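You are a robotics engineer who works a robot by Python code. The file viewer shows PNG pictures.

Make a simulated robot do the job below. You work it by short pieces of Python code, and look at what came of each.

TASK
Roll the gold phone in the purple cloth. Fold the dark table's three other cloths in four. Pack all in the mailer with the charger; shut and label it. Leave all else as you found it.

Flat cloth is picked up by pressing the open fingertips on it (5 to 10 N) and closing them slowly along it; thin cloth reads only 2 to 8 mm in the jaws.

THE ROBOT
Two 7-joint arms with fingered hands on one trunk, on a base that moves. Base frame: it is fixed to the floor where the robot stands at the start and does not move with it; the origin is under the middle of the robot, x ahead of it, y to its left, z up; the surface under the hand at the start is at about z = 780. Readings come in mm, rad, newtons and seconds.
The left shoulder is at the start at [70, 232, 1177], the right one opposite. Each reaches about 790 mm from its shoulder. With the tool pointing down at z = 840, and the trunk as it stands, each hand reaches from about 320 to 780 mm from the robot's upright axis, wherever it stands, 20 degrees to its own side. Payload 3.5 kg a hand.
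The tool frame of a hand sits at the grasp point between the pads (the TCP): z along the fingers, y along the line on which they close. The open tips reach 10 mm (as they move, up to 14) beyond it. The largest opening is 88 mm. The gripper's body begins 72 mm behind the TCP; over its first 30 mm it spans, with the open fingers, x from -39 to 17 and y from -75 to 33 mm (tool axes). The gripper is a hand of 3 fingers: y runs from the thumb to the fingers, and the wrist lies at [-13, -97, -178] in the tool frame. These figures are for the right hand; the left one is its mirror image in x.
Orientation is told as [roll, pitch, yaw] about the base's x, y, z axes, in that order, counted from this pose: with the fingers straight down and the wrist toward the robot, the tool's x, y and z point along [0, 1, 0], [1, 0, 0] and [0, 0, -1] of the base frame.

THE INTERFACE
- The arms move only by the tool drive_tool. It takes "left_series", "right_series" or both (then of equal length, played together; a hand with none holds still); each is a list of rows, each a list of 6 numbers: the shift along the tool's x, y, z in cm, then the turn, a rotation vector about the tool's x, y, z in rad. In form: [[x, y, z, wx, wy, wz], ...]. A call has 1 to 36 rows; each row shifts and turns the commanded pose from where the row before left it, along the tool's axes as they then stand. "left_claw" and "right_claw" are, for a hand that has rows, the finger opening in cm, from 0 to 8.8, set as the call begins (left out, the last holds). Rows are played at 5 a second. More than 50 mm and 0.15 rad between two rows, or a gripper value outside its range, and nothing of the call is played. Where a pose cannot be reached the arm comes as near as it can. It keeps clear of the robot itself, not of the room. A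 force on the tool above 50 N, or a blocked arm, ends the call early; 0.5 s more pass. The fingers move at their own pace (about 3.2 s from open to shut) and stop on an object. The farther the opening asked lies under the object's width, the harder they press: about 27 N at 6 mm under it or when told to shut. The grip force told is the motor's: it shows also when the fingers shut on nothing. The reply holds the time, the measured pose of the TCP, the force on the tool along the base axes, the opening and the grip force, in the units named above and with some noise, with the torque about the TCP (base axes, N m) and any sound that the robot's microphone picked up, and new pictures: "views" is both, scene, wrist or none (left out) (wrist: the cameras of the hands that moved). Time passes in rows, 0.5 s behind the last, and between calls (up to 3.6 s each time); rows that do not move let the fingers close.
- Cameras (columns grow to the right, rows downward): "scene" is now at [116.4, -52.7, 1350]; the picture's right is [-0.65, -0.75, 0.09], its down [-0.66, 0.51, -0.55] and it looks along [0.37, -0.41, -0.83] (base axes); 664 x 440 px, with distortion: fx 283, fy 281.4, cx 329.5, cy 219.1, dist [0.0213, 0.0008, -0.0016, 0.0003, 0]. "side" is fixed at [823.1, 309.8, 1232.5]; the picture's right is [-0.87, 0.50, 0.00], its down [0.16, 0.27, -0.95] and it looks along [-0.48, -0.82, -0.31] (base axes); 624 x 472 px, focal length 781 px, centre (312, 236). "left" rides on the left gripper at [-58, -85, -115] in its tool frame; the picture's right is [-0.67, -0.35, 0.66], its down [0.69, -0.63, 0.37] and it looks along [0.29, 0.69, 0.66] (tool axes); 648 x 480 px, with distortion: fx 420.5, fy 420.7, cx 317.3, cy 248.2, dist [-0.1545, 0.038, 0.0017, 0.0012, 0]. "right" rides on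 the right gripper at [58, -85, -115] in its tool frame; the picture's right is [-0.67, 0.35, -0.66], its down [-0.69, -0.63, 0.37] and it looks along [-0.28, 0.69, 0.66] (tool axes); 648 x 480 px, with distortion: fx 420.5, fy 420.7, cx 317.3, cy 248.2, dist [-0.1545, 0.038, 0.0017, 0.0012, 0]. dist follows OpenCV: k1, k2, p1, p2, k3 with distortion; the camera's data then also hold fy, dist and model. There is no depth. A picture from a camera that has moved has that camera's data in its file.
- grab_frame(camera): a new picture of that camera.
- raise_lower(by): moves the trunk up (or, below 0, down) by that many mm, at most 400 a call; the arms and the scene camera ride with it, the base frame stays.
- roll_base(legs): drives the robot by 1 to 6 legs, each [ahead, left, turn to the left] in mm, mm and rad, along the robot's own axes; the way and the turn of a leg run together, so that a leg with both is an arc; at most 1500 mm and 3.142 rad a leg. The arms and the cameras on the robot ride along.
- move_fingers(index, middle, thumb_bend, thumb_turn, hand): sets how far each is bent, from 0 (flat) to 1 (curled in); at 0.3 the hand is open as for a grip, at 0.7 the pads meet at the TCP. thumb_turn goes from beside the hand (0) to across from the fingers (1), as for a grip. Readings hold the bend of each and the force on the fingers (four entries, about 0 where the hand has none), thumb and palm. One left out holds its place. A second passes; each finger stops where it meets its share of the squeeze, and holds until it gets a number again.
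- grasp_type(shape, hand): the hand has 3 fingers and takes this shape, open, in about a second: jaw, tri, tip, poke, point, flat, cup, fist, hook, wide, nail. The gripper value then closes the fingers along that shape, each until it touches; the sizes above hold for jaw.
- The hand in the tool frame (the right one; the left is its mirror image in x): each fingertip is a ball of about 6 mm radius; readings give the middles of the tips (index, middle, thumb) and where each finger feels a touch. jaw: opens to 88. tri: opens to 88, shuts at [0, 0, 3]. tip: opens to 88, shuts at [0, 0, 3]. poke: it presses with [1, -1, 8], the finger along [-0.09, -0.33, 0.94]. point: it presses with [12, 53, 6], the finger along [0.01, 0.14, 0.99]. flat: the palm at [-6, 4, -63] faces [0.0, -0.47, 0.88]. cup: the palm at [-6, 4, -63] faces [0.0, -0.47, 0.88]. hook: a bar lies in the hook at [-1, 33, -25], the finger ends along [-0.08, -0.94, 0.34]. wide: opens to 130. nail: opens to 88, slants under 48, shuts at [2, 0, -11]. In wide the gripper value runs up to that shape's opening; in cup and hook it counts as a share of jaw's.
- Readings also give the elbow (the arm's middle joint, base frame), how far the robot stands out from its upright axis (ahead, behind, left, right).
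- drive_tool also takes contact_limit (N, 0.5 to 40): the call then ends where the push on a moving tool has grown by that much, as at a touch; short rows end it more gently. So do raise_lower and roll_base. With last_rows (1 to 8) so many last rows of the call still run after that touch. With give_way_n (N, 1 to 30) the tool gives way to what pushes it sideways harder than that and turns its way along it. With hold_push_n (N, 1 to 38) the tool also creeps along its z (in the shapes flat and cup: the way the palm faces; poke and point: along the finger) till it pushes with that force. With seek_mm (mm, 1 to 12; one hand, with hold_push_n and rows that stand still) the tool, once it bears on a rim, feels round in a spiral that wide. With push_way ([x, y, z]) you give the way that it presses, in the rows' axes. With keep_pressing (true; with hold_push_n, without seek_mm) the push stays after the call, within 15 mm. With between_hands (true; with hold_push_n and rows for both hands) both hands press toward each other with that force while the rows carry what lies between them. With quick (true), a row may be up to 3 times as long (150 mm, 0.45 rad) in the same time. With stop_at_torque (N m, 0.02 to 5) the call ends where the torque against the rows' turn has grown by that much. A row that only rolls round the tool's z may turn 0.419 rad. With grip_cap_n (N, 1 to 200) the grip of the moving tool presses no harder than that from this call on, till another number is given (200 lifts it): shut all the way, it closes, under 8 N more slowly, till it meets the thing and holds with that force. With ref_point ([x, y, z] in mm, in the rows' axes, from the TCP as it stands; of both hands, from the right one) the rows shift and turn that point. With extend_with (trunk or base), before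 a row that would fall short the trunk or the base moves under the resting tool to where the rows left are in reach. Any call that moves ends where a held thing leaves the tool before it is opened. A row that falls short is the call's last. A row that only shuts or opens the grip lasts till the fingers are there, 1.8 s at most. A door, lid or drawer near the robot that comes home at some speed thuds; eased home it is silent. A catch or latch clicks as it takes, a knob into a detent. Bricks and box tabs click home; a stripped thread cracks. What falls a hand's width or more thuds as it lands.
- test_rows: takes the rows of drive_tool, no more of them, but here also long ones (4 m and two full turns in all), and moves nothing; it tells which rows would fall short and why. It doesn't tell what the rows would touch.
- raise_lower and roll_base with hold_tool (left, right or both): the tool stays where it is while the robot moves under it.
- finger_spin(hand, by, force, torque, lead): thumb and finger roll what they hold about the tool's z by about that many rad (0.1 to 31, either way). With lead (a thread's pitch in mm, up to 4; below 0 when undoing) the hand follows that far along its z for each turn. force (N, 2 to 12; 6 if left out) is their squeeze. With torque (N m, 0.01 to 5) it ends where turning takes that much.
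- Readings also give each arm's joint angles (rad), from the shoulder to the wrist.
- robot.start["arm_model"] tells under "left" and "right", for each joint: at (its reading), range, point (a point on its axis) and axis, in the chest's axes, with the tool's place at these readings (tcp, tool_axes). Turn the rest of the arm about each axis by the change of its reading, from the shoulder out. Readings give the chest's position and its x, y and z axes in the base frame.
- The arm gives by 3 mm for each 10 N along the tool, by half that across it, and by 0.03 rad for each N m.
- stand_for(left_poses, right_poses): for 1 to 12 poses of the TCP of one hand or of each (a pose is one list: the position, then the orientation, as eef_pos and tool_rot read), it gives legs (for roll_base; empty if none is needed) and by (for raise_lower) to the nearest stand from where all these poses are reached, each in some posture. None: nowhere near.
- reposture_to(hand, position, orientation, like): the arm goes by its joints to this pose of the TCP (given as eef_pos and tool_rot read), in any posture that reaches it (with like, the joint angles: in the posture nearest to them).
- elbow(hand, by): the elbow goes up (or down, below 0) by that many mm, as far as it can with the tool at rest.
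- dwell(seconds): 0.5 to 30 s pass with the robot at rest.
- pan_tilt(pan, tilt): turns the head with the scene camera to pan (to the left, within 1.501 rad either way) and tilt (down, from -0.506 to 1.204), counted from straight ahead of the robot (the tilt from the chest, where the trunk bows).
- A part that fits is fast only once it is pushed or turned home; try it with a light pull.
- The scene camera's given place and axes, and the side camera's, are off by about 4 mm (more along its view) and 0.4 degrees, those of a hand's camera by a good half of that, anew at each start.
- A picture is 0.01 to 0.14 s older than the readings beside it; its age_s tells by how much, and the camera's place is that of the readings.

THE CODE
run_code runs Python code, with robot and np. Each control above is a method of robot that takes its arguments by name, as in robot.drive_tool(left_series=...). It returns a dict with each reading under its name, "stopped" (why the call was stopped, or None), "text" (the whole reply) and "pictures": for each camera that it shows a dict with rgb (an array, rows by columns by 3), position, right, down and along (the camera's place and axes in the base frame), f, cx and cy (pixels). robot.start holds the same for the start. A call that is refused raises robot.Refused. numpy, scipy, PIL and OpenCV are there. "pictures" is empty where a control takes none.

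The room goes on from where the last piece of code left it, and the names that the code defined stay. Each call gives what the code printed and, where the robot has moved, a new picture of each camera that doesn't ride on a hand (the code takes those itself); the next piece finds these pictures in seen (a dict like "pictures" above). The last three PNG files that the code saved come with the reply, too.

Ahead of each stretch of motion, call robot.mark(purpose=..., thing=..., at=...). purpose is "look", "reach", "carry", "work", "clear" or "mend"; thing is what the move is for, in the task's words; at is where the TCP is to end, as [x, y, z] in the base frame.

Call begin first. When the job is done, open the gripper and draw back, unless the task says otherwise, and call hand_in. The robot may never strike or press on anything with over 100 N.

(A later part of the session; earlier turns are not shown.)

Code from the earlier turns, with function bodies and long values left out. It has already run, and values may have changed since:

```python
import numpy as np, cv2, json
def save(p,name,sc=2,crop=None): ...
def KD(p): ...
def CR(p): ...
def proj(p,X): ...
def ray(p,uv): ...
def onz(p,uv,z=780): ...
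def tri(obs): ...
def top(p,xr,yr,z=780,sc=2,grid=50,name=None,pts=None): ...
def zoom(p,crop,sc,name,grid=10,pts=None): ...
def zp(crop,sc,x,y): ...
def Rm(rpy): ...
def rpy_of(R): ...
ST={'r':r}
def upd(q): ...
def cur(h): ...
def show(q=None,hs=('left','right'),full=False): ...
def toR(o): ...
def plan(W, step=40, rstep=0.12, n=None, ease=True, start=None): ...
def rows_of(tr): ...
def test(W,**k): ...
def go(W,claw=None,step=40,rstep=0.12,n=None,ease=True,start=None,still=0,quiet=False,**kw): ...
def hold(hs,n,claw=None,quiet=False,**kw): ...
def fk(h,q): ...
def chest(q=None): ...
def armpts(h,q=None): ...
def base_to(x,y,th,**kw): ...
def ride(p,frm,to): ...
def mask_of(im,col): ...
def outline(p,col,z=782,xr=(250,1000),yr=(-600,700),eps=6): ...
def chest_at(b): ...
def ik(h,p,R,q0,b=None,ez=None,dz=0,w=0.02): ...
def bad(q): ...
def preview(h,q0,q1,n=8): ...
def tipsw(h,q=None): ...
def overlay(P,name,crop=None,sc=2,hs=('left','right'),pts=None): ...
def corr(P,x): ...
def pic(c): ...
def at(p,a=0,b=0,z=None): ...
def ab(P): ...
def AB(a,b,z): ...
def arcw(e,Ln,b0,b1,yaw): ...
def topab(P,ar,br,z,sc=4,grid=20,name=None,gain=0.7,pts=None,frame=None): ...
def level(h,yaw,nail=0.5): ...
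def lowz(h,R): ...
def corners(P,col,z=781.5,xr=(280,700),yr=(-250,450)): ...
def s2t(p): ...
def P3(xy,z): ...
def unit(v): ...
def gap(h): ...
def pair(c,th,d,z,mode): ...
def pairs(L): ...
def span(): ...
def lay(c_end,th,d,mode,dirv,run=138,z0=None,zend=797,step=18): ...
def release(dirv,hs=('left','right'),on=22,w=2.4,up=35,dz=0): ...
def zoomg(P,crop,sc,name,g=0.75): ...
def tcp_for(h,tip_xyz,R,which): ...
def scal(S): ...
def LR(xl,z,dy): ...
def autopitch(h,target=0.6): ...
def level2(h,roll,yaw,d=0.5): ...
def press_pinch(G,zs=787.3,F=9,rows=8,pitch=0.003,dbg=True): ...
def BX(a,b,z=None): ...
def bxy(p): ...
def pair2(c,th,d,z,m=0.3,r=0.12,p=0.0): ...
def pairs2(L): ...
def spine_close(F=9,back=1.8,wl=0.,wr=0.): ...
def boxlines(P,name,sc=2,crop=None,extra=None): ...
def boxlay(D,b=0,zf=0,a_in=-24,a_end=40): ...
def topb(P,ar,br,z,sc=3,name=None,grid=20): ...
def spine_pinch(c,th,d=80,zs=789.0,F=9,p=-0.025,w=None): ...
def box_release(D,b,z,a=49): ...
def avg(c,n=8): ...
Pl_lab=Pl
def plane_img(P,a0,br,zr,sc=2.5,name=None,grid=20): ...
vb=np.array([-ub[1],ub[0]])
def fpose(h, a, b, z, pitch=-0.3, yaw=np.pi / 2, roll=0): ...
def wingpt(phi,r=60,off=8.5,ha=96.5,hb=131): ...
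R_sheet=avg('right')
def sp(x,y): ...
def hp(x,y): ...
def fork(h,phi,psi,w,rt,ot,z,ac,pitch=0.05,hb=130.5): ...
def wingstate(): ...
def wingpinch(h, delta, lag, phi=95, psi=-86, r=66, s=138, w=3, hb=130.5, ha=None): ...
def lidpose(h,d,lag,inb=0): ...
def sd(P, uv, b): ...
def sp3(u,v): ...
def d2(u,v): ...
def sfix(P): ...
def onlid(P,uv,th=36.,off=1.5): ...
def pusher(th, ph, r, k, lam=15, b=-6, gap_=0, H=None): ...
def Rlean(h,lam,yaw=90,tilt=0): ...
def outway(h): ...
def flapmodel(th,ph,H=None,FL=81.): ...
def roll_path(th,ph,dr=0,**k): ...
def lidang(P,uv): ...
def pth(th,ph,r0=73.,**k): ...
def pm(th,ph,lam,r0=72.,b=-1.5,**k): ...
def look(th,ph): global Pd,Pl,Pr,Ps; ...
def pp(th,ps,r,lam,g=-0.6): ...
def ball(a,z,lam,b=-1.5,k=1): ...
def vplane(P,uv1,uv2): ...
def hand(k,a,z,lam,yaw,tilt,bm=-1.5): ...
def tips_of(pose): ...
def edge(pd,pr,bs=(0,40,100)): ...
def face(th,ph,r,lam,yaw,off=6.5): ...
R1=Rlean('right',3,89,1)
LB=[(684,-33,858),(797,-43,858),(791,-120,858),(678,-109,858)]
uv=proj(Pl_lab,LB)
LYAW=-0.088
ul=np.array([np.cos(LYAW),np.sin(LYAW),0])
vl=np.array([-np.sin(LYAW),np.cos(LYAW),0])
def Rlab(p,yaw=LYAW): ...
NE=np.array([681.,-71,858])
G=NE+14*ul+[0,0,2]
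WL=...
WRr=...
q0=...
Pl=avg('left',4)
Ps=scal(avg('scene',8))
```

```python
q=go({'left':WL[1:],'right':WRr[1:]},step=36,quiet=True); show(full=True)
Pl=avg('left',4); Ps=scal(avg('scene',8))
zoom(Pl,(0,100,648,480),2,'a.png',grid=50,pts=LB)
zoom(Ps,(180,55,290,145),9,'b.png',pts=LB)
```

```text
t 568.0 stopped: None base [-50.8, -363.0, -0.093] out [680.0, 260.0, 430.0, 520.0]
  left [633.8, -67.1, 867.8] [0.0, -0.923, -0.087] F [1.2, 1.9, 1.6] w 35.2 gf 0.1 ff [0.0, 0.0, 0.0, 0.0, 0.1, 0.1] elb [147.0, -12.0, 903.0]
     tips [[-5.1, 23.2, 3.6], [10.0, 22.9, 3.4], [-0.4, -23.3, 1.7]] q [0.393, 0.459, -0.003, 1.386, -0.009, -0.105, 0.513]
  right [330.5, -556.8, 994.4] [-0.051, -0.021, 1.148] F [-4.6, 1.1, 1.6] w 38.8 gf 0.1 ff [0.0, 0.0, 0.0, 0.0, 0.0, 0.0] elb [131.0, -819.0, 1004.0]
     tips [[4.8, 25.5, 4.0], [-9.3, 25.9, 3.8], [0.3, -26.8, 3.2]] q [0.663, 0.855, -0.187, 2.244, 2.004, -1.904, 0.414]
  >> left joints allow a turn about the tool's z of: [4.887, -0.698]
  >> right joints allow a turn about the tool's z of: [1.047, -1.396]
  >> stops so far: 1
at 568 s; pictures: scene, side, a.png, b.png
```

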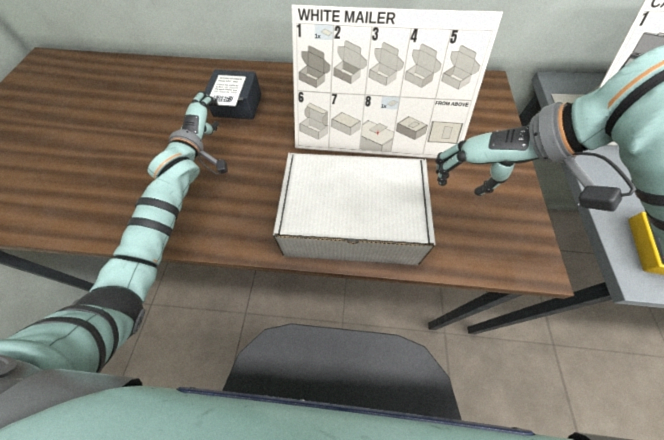

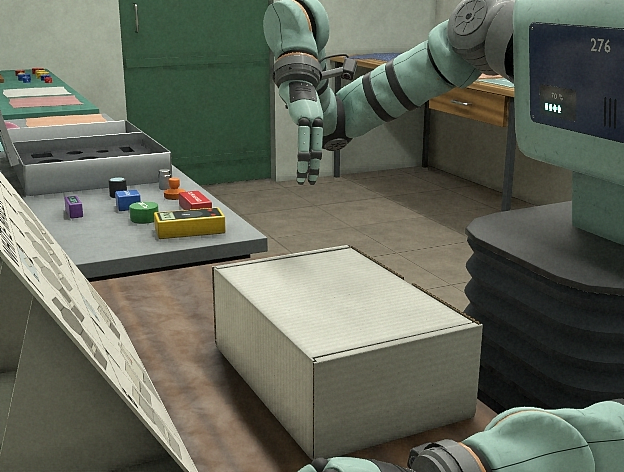

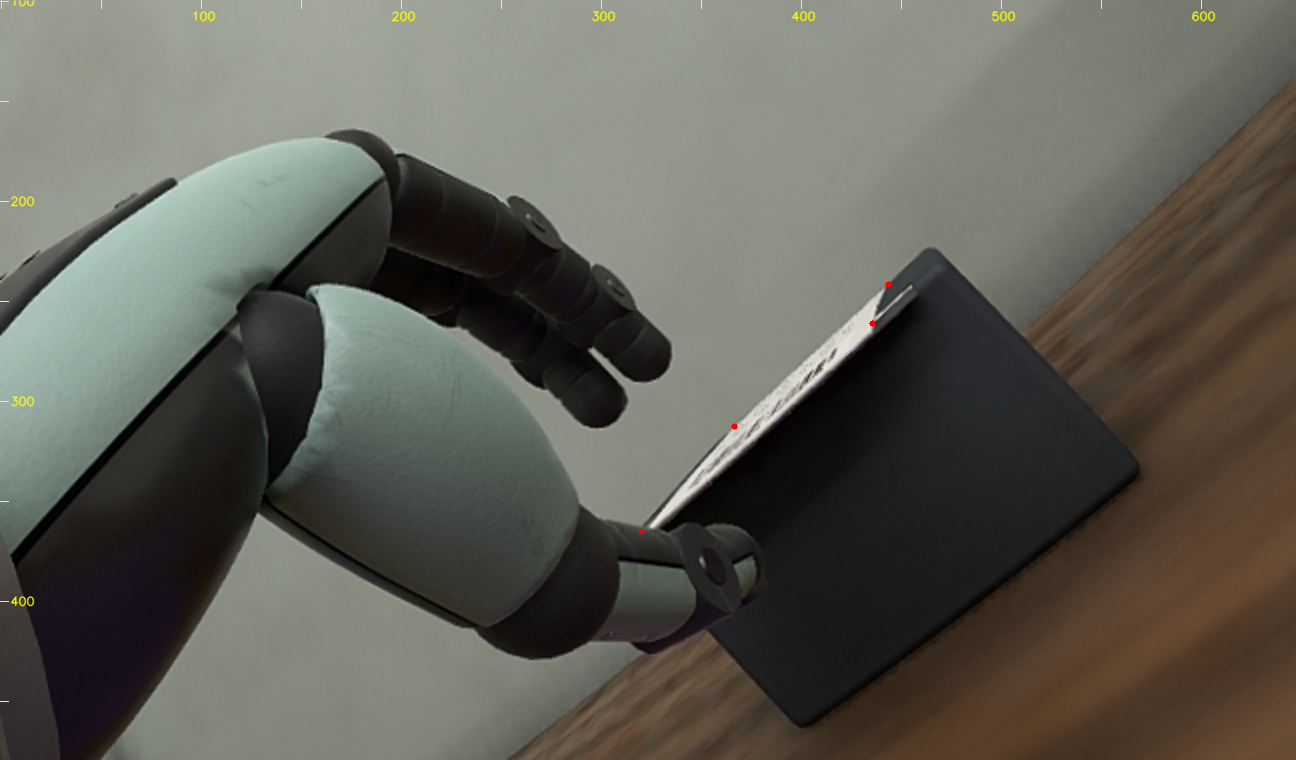

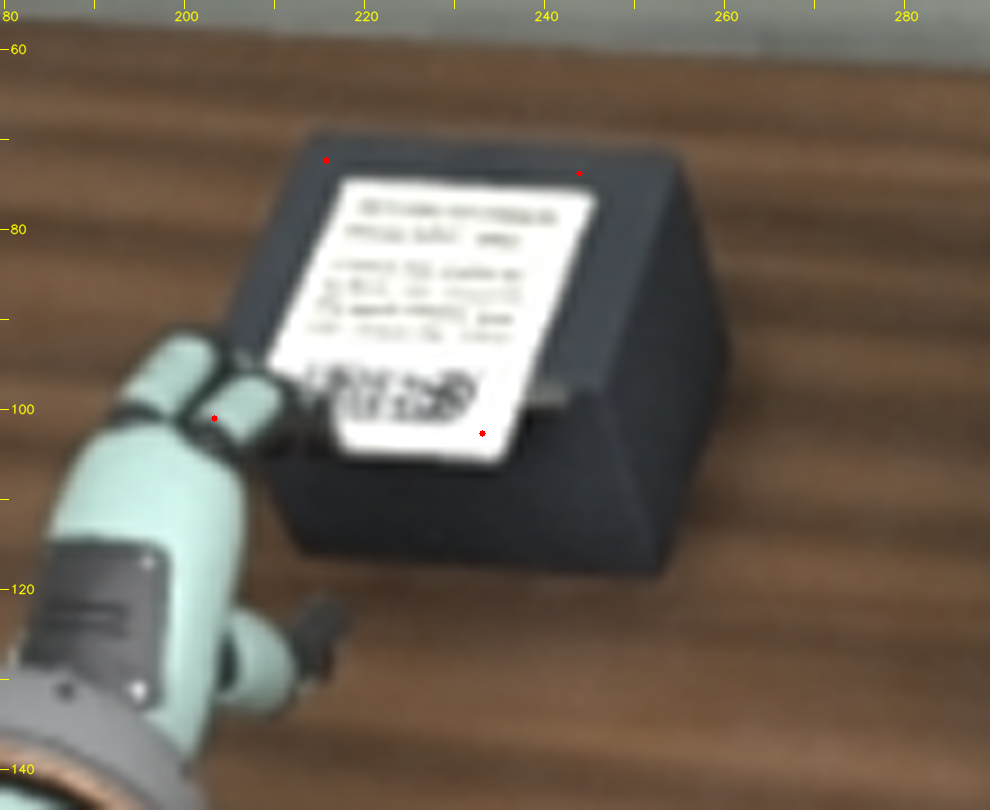

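```python
T=tipsw('left'); print(T.round(1)); print(proj(Ps,T).round(1))
zoomg(Pl,(300,215,470,385),6,'a.png')
zoomg(Ps,(190,85,250,135),16,'b.png',g=0.55)
```

```text
[[650.2 -73.6 884.1]
 [651.1 -58.6 884. ]
 [621.1 -66.4 848.2]]
[[212.9 101.5]
 [206.7 101.3]
 [213.3 122. ]]
at 568 s; pictures: a.png, b.png
```

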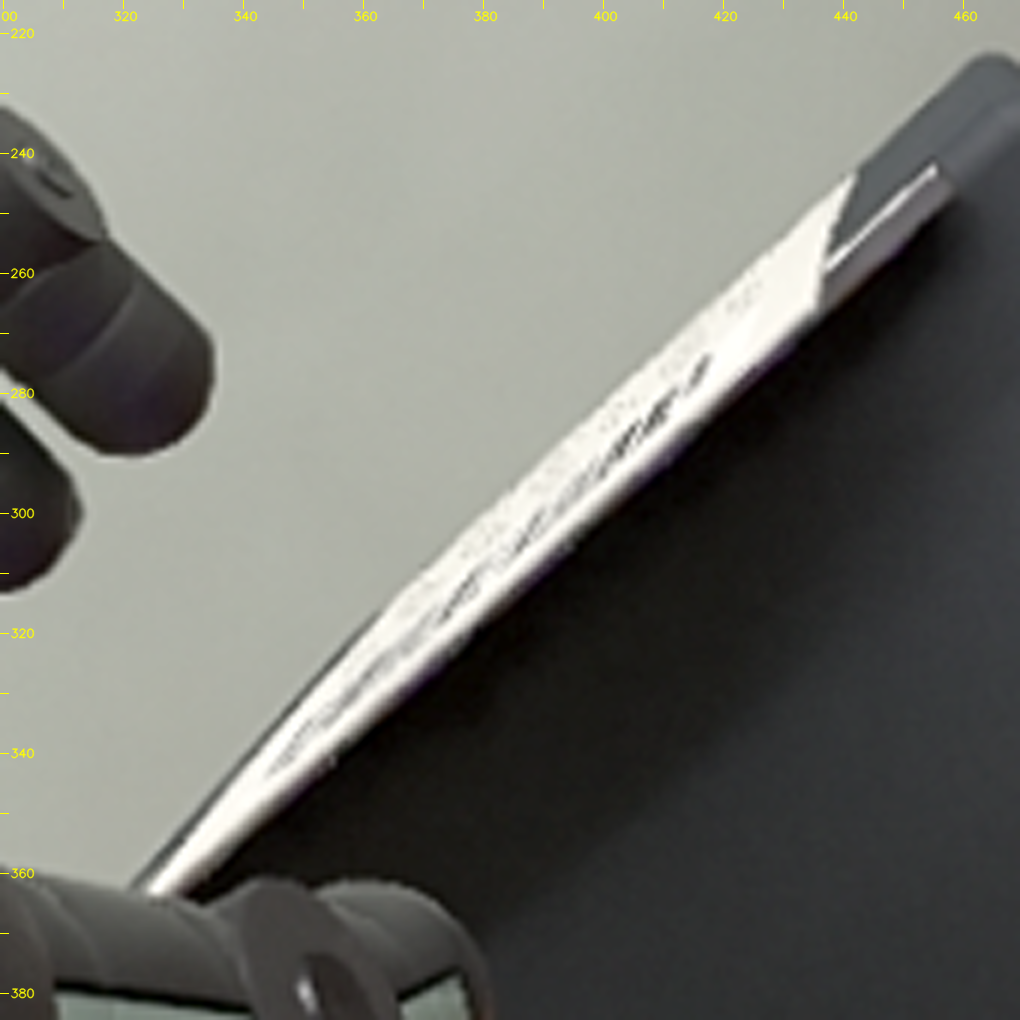

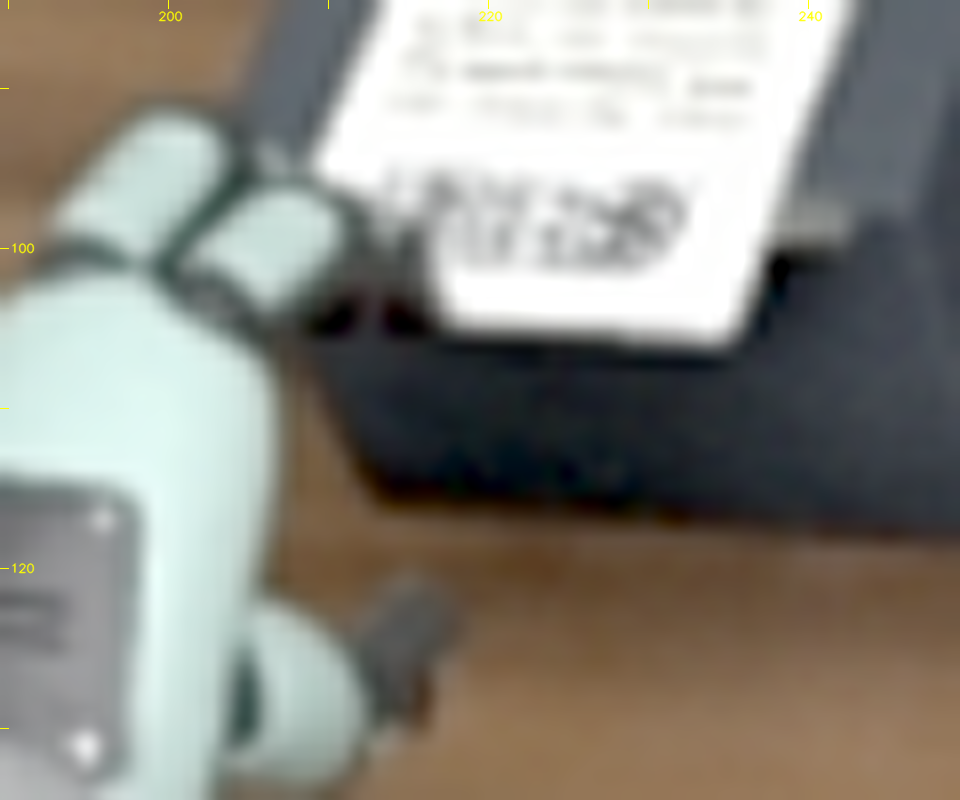

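```python
PsC=dict(Ps); PsC['cx']=Ps['cx']+2.0; PsC['cy']=Ps['cy']+1.5
res={}
for nm,ul_,us in [('NR',(435.7,265.3),(235.3,106.0)),('FR',(442,243.2),(245.8,75.8)),('FL',(364,315.5),(217.6,74.4)),('bar',(456,242),(242.5,99.5))]:
    X,r=tri([(Pl,ul_),(PsC,us)]); res[nm]=X; print(nm,X,r)
print('with old hand picture: NR',tri([(Pl,(435.7,265.3)),(Pl_lab,d2(597,188))]),'FR',tri([(Pl,(442,243.2)),(Pl_lab,d2(461,131))]),'FL',tri([(Pl,(364,315.5)),(Pl_lab,d2(345,298))]))
print(onz(PsC,[(217,105.0),(235.3,106),(209,95),(217.6,74.4),(245.8,75.8)],857).round(1))
```

```text
NR [ 673.6 -108.7  856.6] [0.9, 0.9]
FR [ 789.8 -119.   857.7] [0.7, 0.7]
FL [795.8 -41.4 857.5] [1.1, 1.1]
bar [ 697.8 -123.1  856.6] [1.0, 1.0]
with old hand picture: NR (array([ 679.9, -108.1,  856.8]), [0.4, 0.4]) FR (array([ 795. , -118.3,  857.8]), [0.2, 0.2]) FL (array([796.6, -41.7, 858.8]), [1.9, 1.9])
[[ 676.3  -63.4  857. ]
 [ 672.7 -110.   857. ]
 [ 713.6  -35.8  857. ]
 [ 796.3  -42.3  857. ]
 [ 790.3 -119.5  857. ]]
at 568 s; pictures: none, as the robot has not moved
```

```python
NE=np.array([678.8,-70.,856.8]); G=NE+12*ul+[0,0,1.8]-1.0*vl
W={'left':[(G-30*ul+[0,0,2],Rlab(32)),(G,Rlab(30))]}
t=test(W,step=12)
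if 'every row' in t['text']:
    robot.mark(purpose='reach',thing="label",at=[float(x) for x in G])
    q=go(W,step=12,claw={'left':2.6},quiet=True); show(full=True)
    Pl2=avg('left',4); Ps2=scal(avg('scene',6)); T=tipsw('left'); print(T.round(1))
    zoom(Pl2,(200,150,560,480),3,'a.png',grid=20,pts=list(T)+[res['NR'],res['FR'],res['FL']])
```

```text
6 rows: every row is in reach
left fingertips at the last pose, as now bent (base frame): [[705.0, -78.0, 878.0], [705.0, -64.0, 877.0], [681.0, -71.0, 837.0]]
t 569.6 stopped: None base [-50.8, -363.0, -0.093] out [730.0, 260.0, 420.0, 520.0]
  left [690.9, -72.2, 859.0] [-0.003, -1.047, -0.089] F [2.1, 3.2, 2.2] w 26.0 gf 0.2 ff [0.1, 0.0, 0.0, 0.0, 0.0, 0.0] elb [206.0, -52.0, 923.0]
     tips [[-5.1, 18.2, 2.8], [8.7, 18.6, 3.6], [0.1, -19.2, 1.3]] q [0.616, 0.372, 0.073, 0.944, -0.154, 0.29, 0.339]
  right [330.4, -556.8, 994.4] [-0.051, -0.021, 1.148] F [-4.5, 1.1, 1.7] w 38.8 gf 0.1 ff [0.1, 0.0, 0.0, 0.0, 0.0, 0.1] elb [130.0, -819.0, 1004.0]
     tips [[4.8, 25.5, 4.0], [-9.3, 25.9, 3.8], [0.3, -26.8, 3.2]] q [0.663, 0.855, -0.187, 2.246, 2.004, -1.904, 0.415]
  >> left joints allow a turn about the tool's z of: [4.887, -1.047]
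  >> stops so far: 1
[[701.9 -78.3 873.4]
 [704.1 -64.7 873.3]
 [682.5 -71.4 841.7]]
at 570 s; pictures: scene, side, a.png
```

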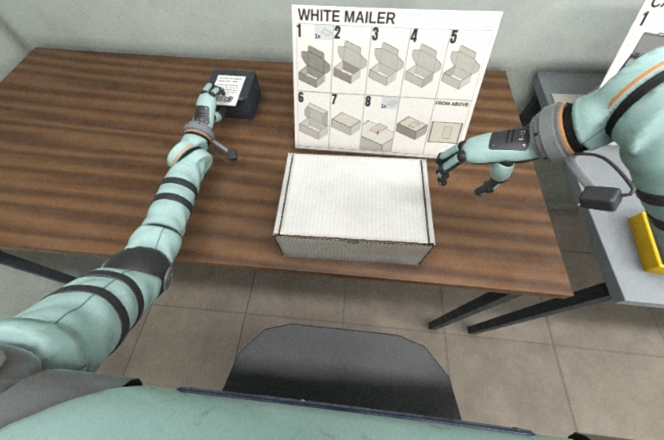

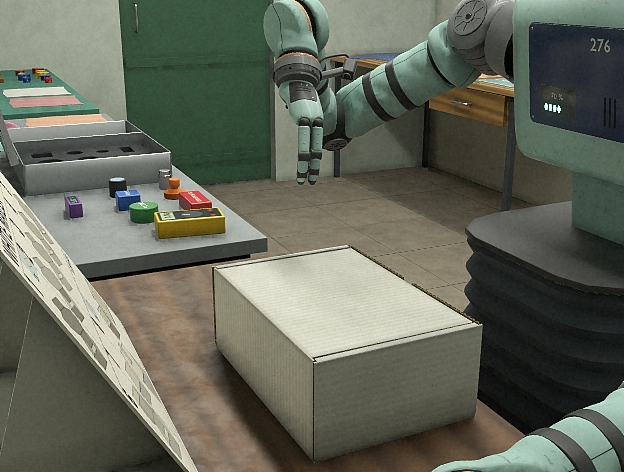

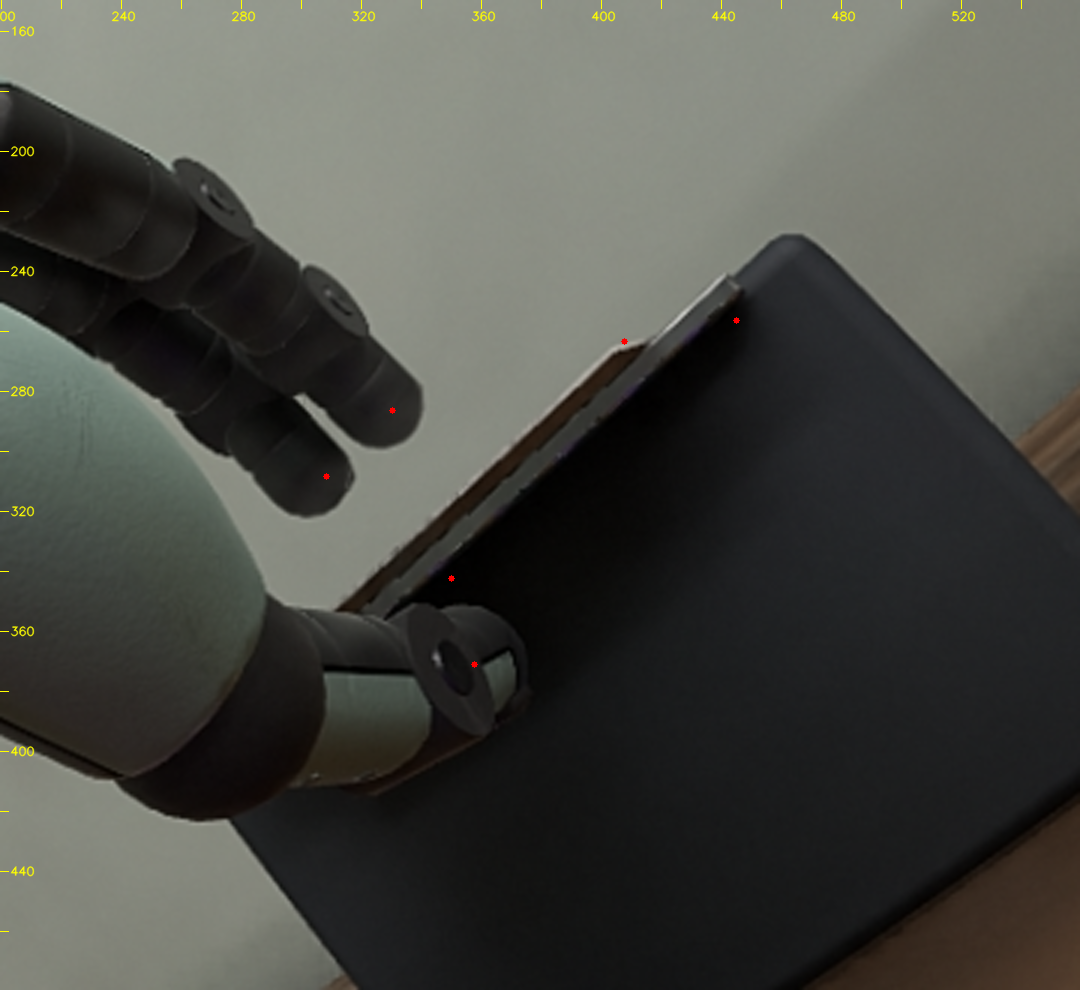

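```python
print(tri([(Pl,(435.7,265.3)),(Pl2,(405,265.5)),(PsC,(235.3,106.0))]))
robot.mark(purpose='reach',thing="label",at=[float(x) for x in G])
q=hold(['left'],7,claw={'left':0},grip_cap_n=12); print(q.get('left_touch'))
Pl3=avg('left',4); T=tipsw('left'); print(T.round(1))
zoom(Pl3,(200,150,560,480),3,'a.png',grid=20,pts=list(T)+[res['NR']])
zoom(scal(avg('scene',4)),(180,55,290,145),8,'b.png')
```

```text
(array([ 673.7, -108.4,  856.6]), [0.6, 0.7, 1.2])
t 572.3 stopped: None base [-50.8, -363.0, -0.093] out [730.0, 260.0, 420.0, 520.0]
  left [691.5, -72.7, 860.9] [-0.004, -1.052, -0.091] F [3.2, 2.4, 5.6] w 1.6 gf 11.9 ff [6.7, 5.1, 0.0, 0.0, 7.7, 0.0] elb [207.0, -52.0, 924.0]
     tips [[-5.2, 3.9, 3.3], [10.0, 3.8, 3.0], [0.2, -7.9, 0.7]] q [0.62, 0.372, 0.075, 0.941, -0.155, 0.295, 0.335]
  >> left joints allow a turn about the tool's z of: [4.887, -1.047]
  >> stops so far: 1
[[-4.4, 0.1, 4.0], [12.0, 2.2, 8.3], [0.4, -4.4, -2.5]]
[[695.8 -78.3 862.7]
 [696.9 -63.2 862.7]
 [688.2 -72.2 853.7]]
at 572 s; pictures: scene, side, a.png, b.png
```

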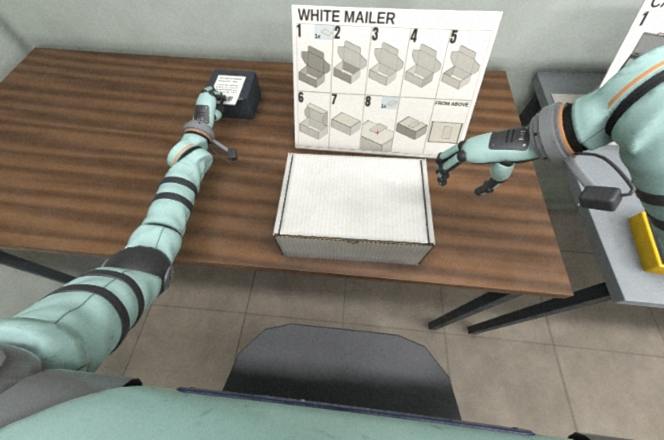

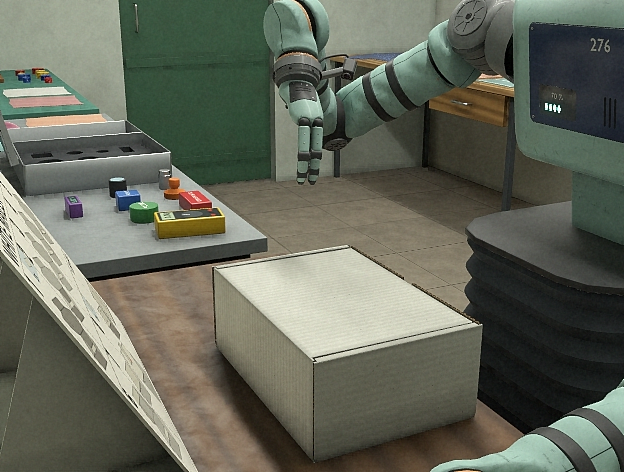

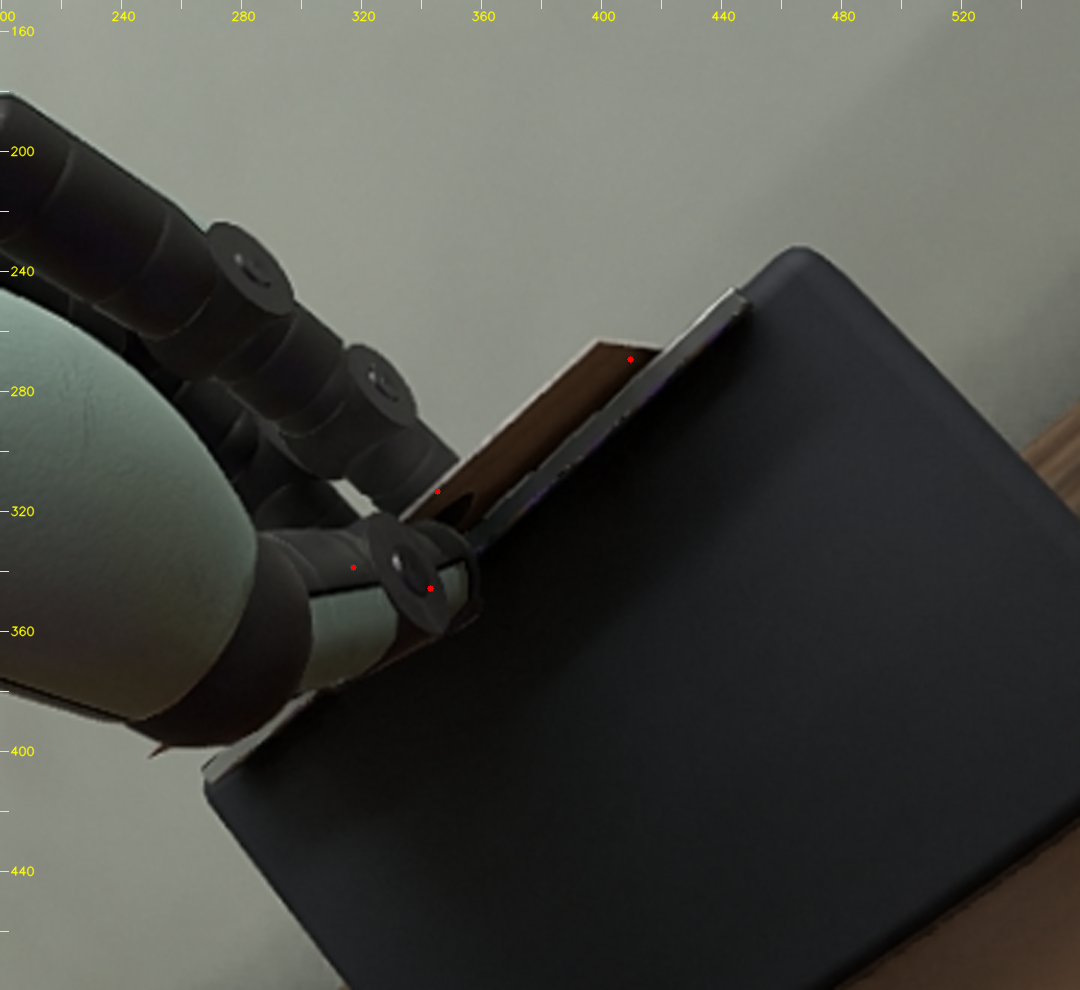

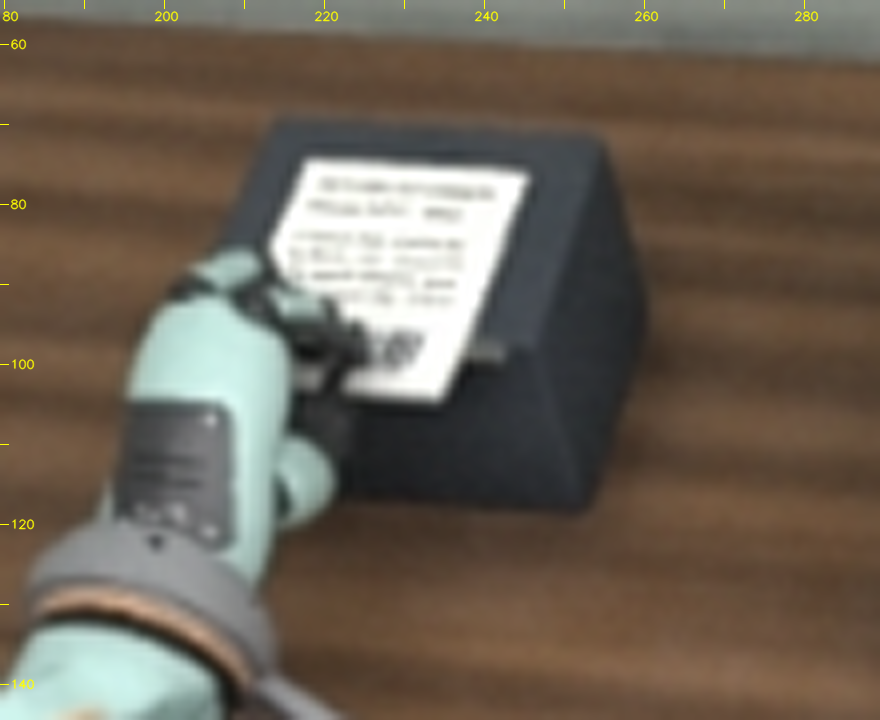

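```python
p0,R0=cur('left')
W={'left':[(p0-5*ul+[0,0,10],R0),(p0-18*ul+[0,0,28],R0),(p0-40*ul+[0,0,50],R0)]}
robot.mark(purpose='work',thing="label",at=[float(x) for x in W['left'][-1][0]])
q=go(W,step=6,quiet=True,contact_limit=9); show(hs=('left',),full=True); print(q.get('left_touch'))
Pl3=avg('left',3); T=tipsw('left'); print(T.round(1))
zoom(Pl3,(200,100,648,480),2.5,'a.png',grid=20)
zoom(scal(avg('scene',4)),(170,55,290,155),8,'b.png')
```

```text
t 575.5 stopped: None base [-50.8, -363.0, -0.093] out [680.0, 260.0, 420.0, 520.0]
  left [651.2, -69.1, 909.7] [-0.005, -1.047, -0.087] F [2.0, 1.6, 0.4] w 0.2 gf 12.2 ff [5.6, 3.3, 0.0, 0.0, 8.9, 0.0] elb [162.0, -22.0, 906.0]
     tips [[-6.8, 1.4, 3.1], [8.5, 2.4, 2.8], [-0.2, -6.9, 0.7]] q [0.447, 0.433, 0.047, 1.365, -0.052, -0.009, 0.469]
  >> left joints allow a turn about the tool's z of: [4.712, -0.698]
  >> stops so far: 1
[[-5.9, -1.8, 1.5], [7.9, -1.8, 2.4], [-0.1, -2.5, 2.1]]
[[654.  -76.2 909.4]
 [655.6 -61.  910.4]
 [648.3 -69.1 903.4]]
at 575 s; pictures: scene, side, a.png, b.png
```

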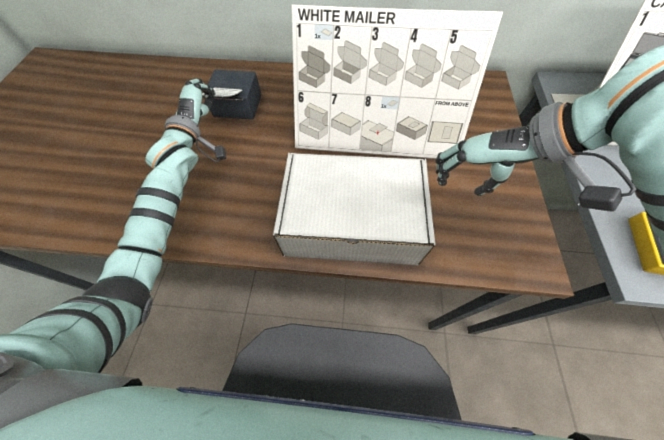

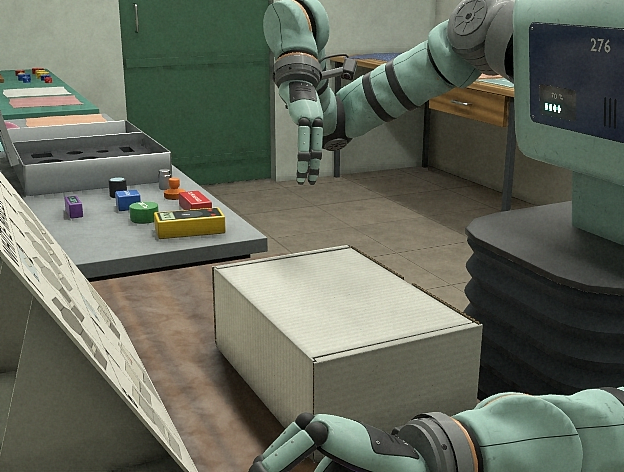

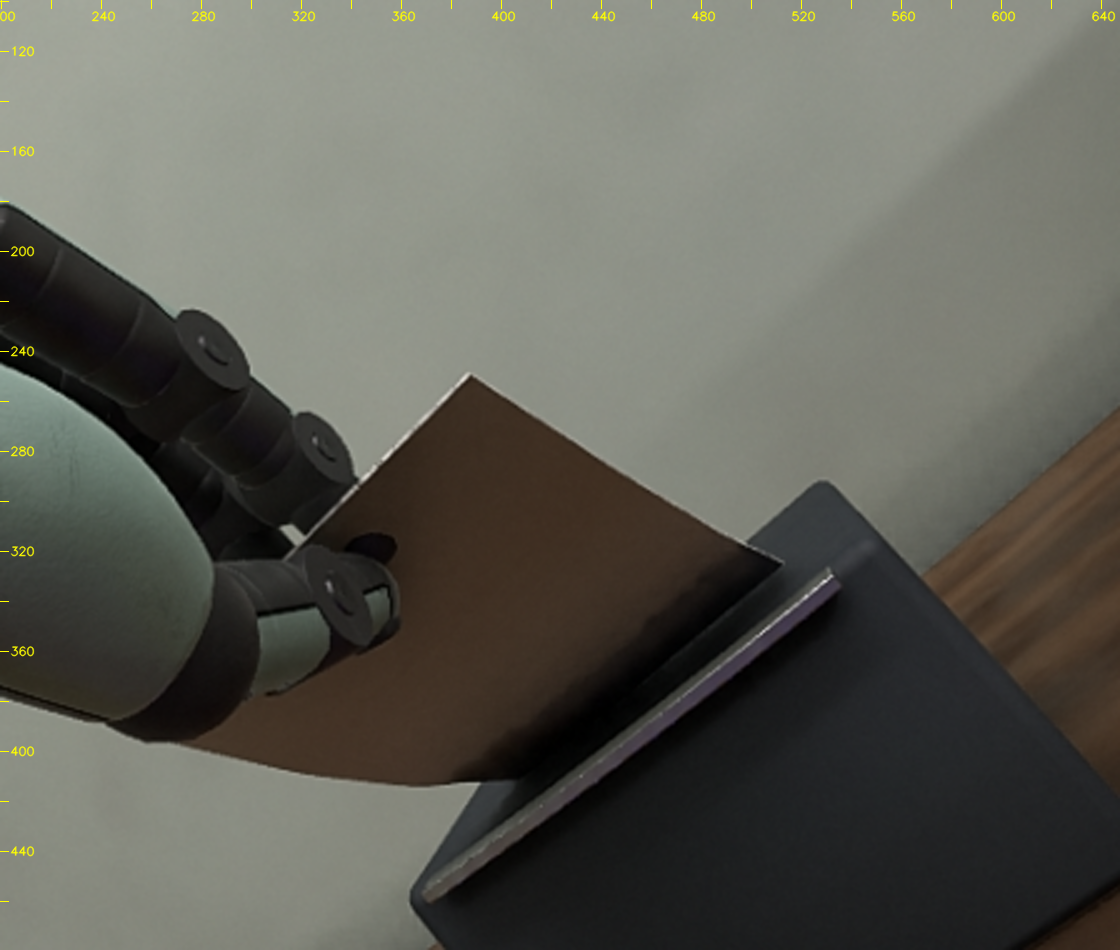

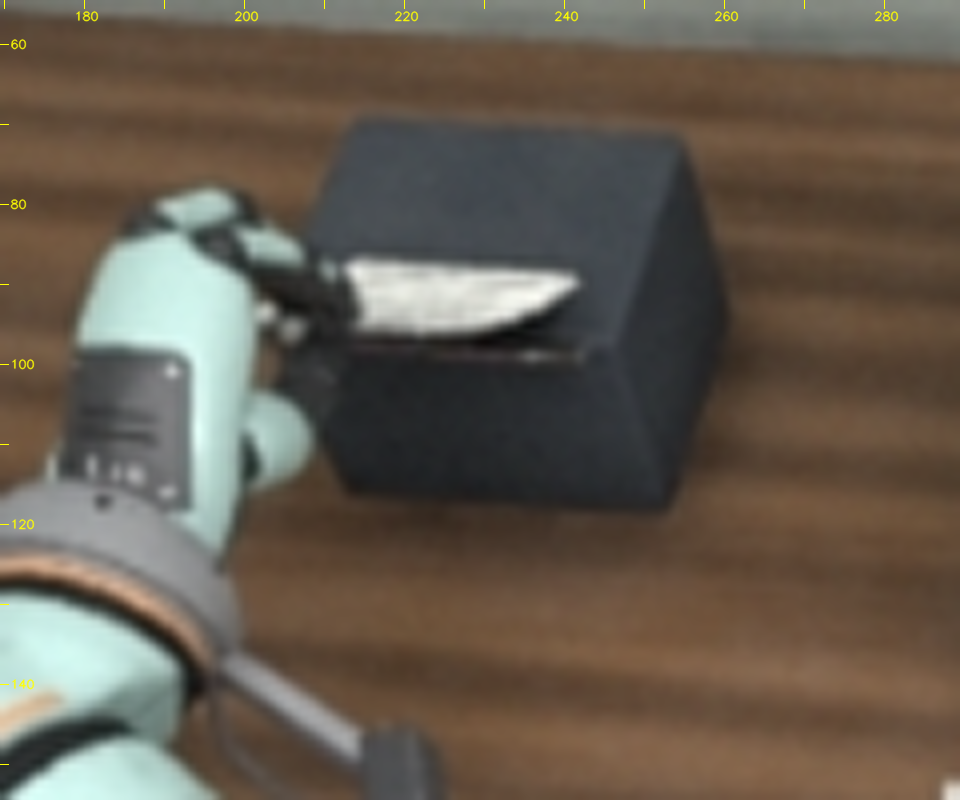

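```python
p0,R0=cur('left')
W={'left':[(p0-12*ul+[0,-6,35],R0),(p0-40*ul+[0,-45,80],Rlab(28))]}
robot.mark(purpose='carry',thing="label",at=[float(x) for x in BX(-55,0,912)])
q=go(W,step=18,quiet=True,grip_cap_n=9); show(hs=('left',),full=True); print(q.get('left_touch'))
if not bad(q):
    q=upd(robot.roll_base(legs=[[-140.,0.,0.]])); show(full=True)
Pl3=avg('left',3); Pd=sfix(avg('side',3))
zoom(Pl3,(200,100,648,480),2.5,'a.png',grid=20)
save(Pd,'b.png',2)
```

```text
t 577.3 stopped: None base [-50.8, -363.0, -0.093] out [650.0, 260.0, 410.0, 520.0]
  left [611.0, -110.8, 989.2] [0.009, -1.084, -0.096] F [2.2, 4.0, 1.5] w 0.2 gf 9.4 ff [4.2, 2.4, 0.1, 0.0, 7.1, 0.0] elb [142.0, -30.0, 894.0]
     tips [[-4.0, 1.4, 2.7], [8.5, 2.4, 2.8], [-0.2, -6.5, 1.7]] q [0.382, 0.387, 0.056, 1.758, 0.009, -0.349, 0.529]
  >> left joints allow a turn about the tool's z of: [4.712, -0.524]
  >> stops so far: 1
[[-5.3, -0.4, 1.7], [9.7, -2.1, 1.5], [0.5, -2.0, 2.5]]
t 579.0 stopped: None base [-193.0, -344.8, -0.093] out [650.0, 240.0, 410.0, 520.0]
  left [469.1, -96.8, 990.3] [0.009, -1.086, -0.094] F [2.4, 1.8, 0.9] w 0.6 gf 9.5 ff [4.1, 2.7, 0.1, 0.0, 7.2, 0.1] elb [1.0, -16.0, 894.0]
     tips [[-5.1, 2.9, 1.8], [8.5, 2.4, 2.8], [-0.7, -6.6, 0.5]] q [0.38, 0.387, 0.056, 1.758, 0.009, -0.347, 0.529]
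  right [189.1, -543.3, 995.2] [-0.052, -0.021, 1.15] F [0.3, -0.1, 0.3] w 38.8 gf 0.1 ff [0.0, 0.0, 0.0, 0.0, 0.0, 0.0] elb [-9.0, -806.0, 1004.0]
     tips [[4.8, 25.5, 4.0], [-9.3, 25.9, 3.8], [0.3, -26.8, 3.2]] q [0.661, 0.855, -0.187, 2.246, 2.004, -1.904, 0.415]
  >> stops so far: 1
at 579 s; pictures: scene, side, a.png, b.png
```

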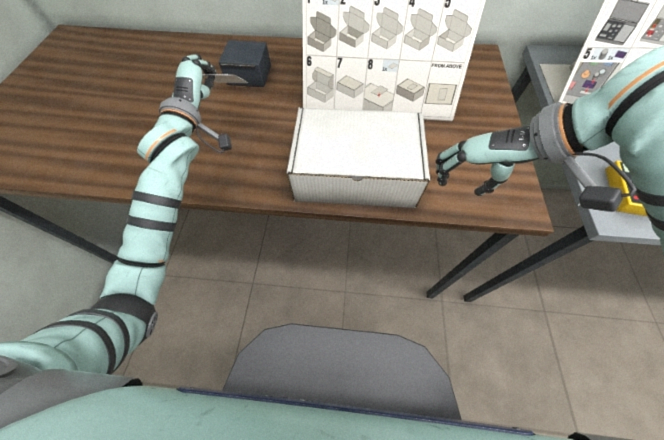

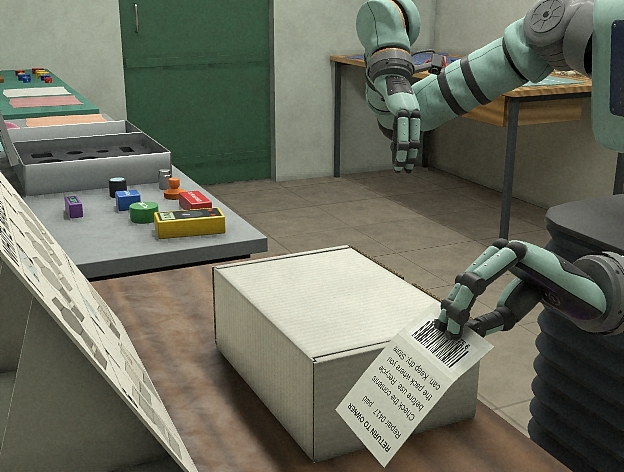

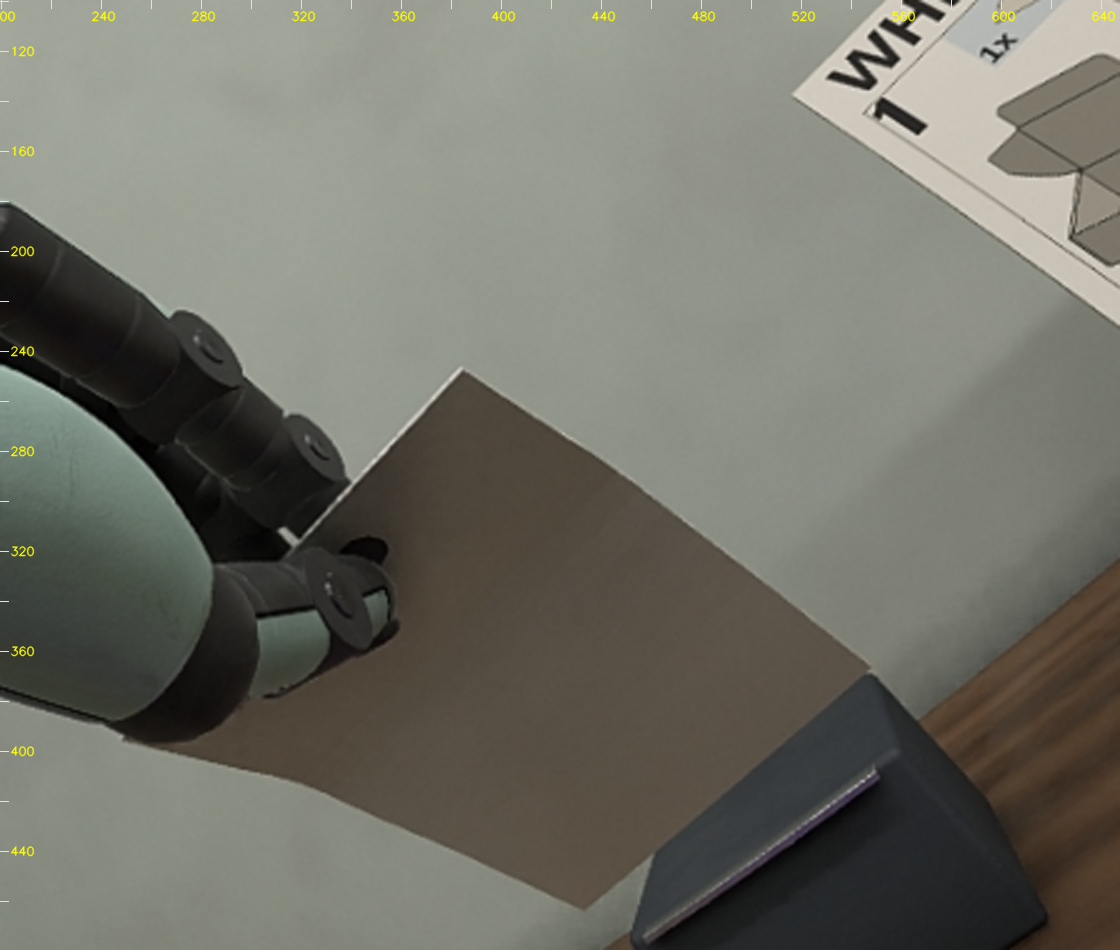

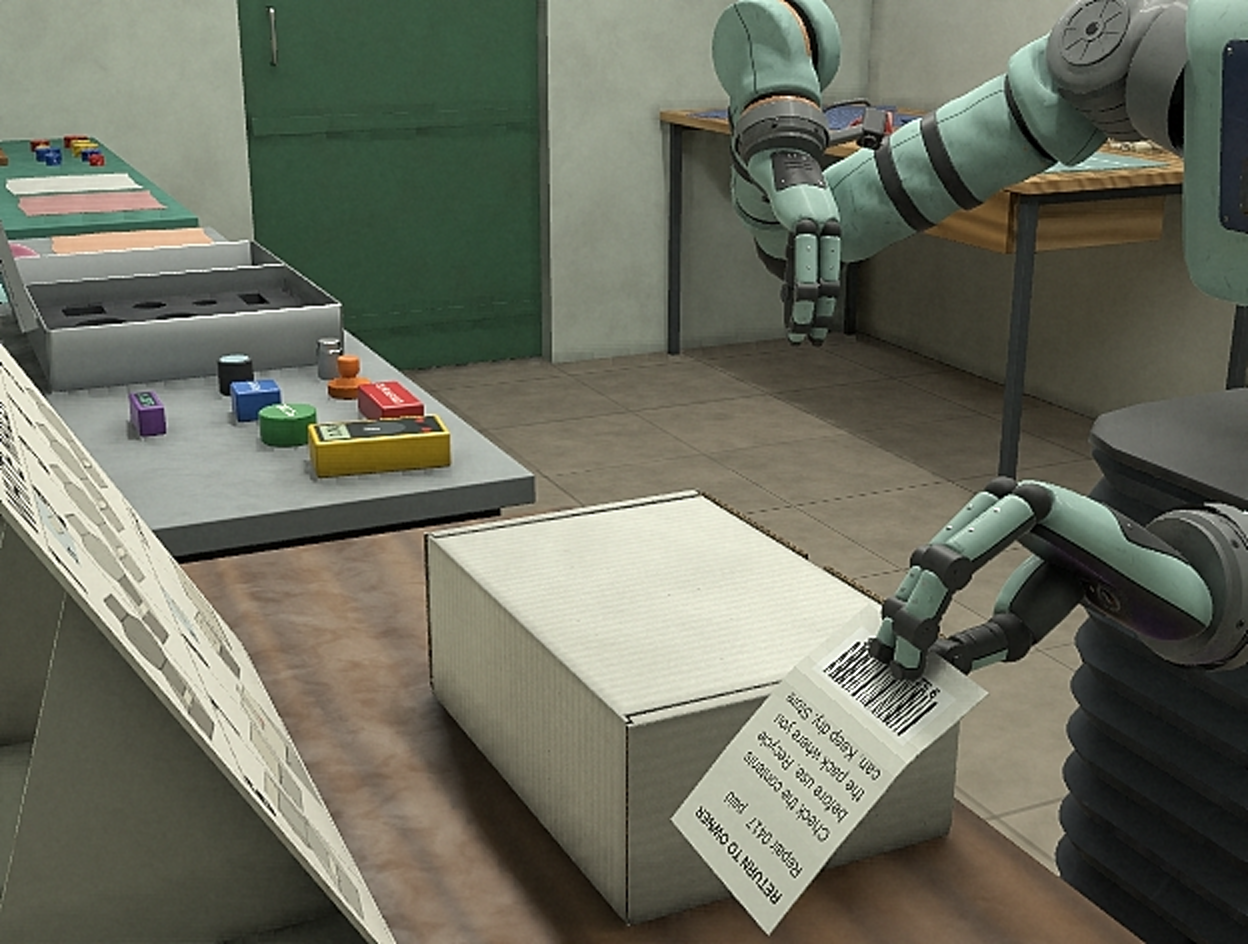

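```python
p0,R0=cur('left'); LT={}
for nm,ul_,ud in [('NL',(249,396),d2(988,694)),('FL',(433,463),d2(770,935)),('FR',(547.5,366.5),d2(671,819)),('NR',(384.5,247.5),d2(868,604))]:
    X,r=tri([(Pl3,ul_),(Pd,ud)]); LT[nm]=R0.T@(X-p0); print(nm,X,r,LT[nm].round(1),'rel',(X-p0).round(1))
print('width',np.linalg.norm(LT['FL']-LT['FR']),'len',np.linalg.norm(LT['FL']-LT['NL']))
X=R0@(LT['FL']-LT['FR']); print('far edge dir',X/np.linalg.norm(X),'vb',vb)
for nm,ud in [('BL',(628,723)),('BR',(427,534)),('FR',(699,490))]:
    x=onz(Pd,[d2(*ud)],892.5)[0]; print(nm,bxy(x))
Ps=scal(avg('scene',6)); topb(Ps,(-140,130),(-180,180),892.5,3,'a.png')
```

```text
NL [465.3 -54.  992. ] [0.3, 0.3] [42.3 -2.1 -7.3] rel [-3.8 42.8  1.7]
FL [546.1 -67.4 914.5] [0.2, 0.2] [ 35.6 -32.6 101. ] rel [ 77.   29.4 -75.8]
FR [ 539.1 -143.6  919. ] [0.1, 0.1] [-40.9 -28.6  98.4] rel [ 70.  -46.8 -71.3]
NR [ 457.5 -131.   996.9] [0.2, 0.2] [-35.    2.  -10.8] rel [-11.6 -34.2   6.6]
width 76.6530495153324 len 112.75836997757642
far edge dir [ 0.09132057  0.99408961 -0.05870608] vb [0.07692393 0.99703696]
BL [ 86.9 141.3]
BR [  88.1 -148.2]
FR [-108.6 -151.1]
at 579 s; pictures: a.png
```

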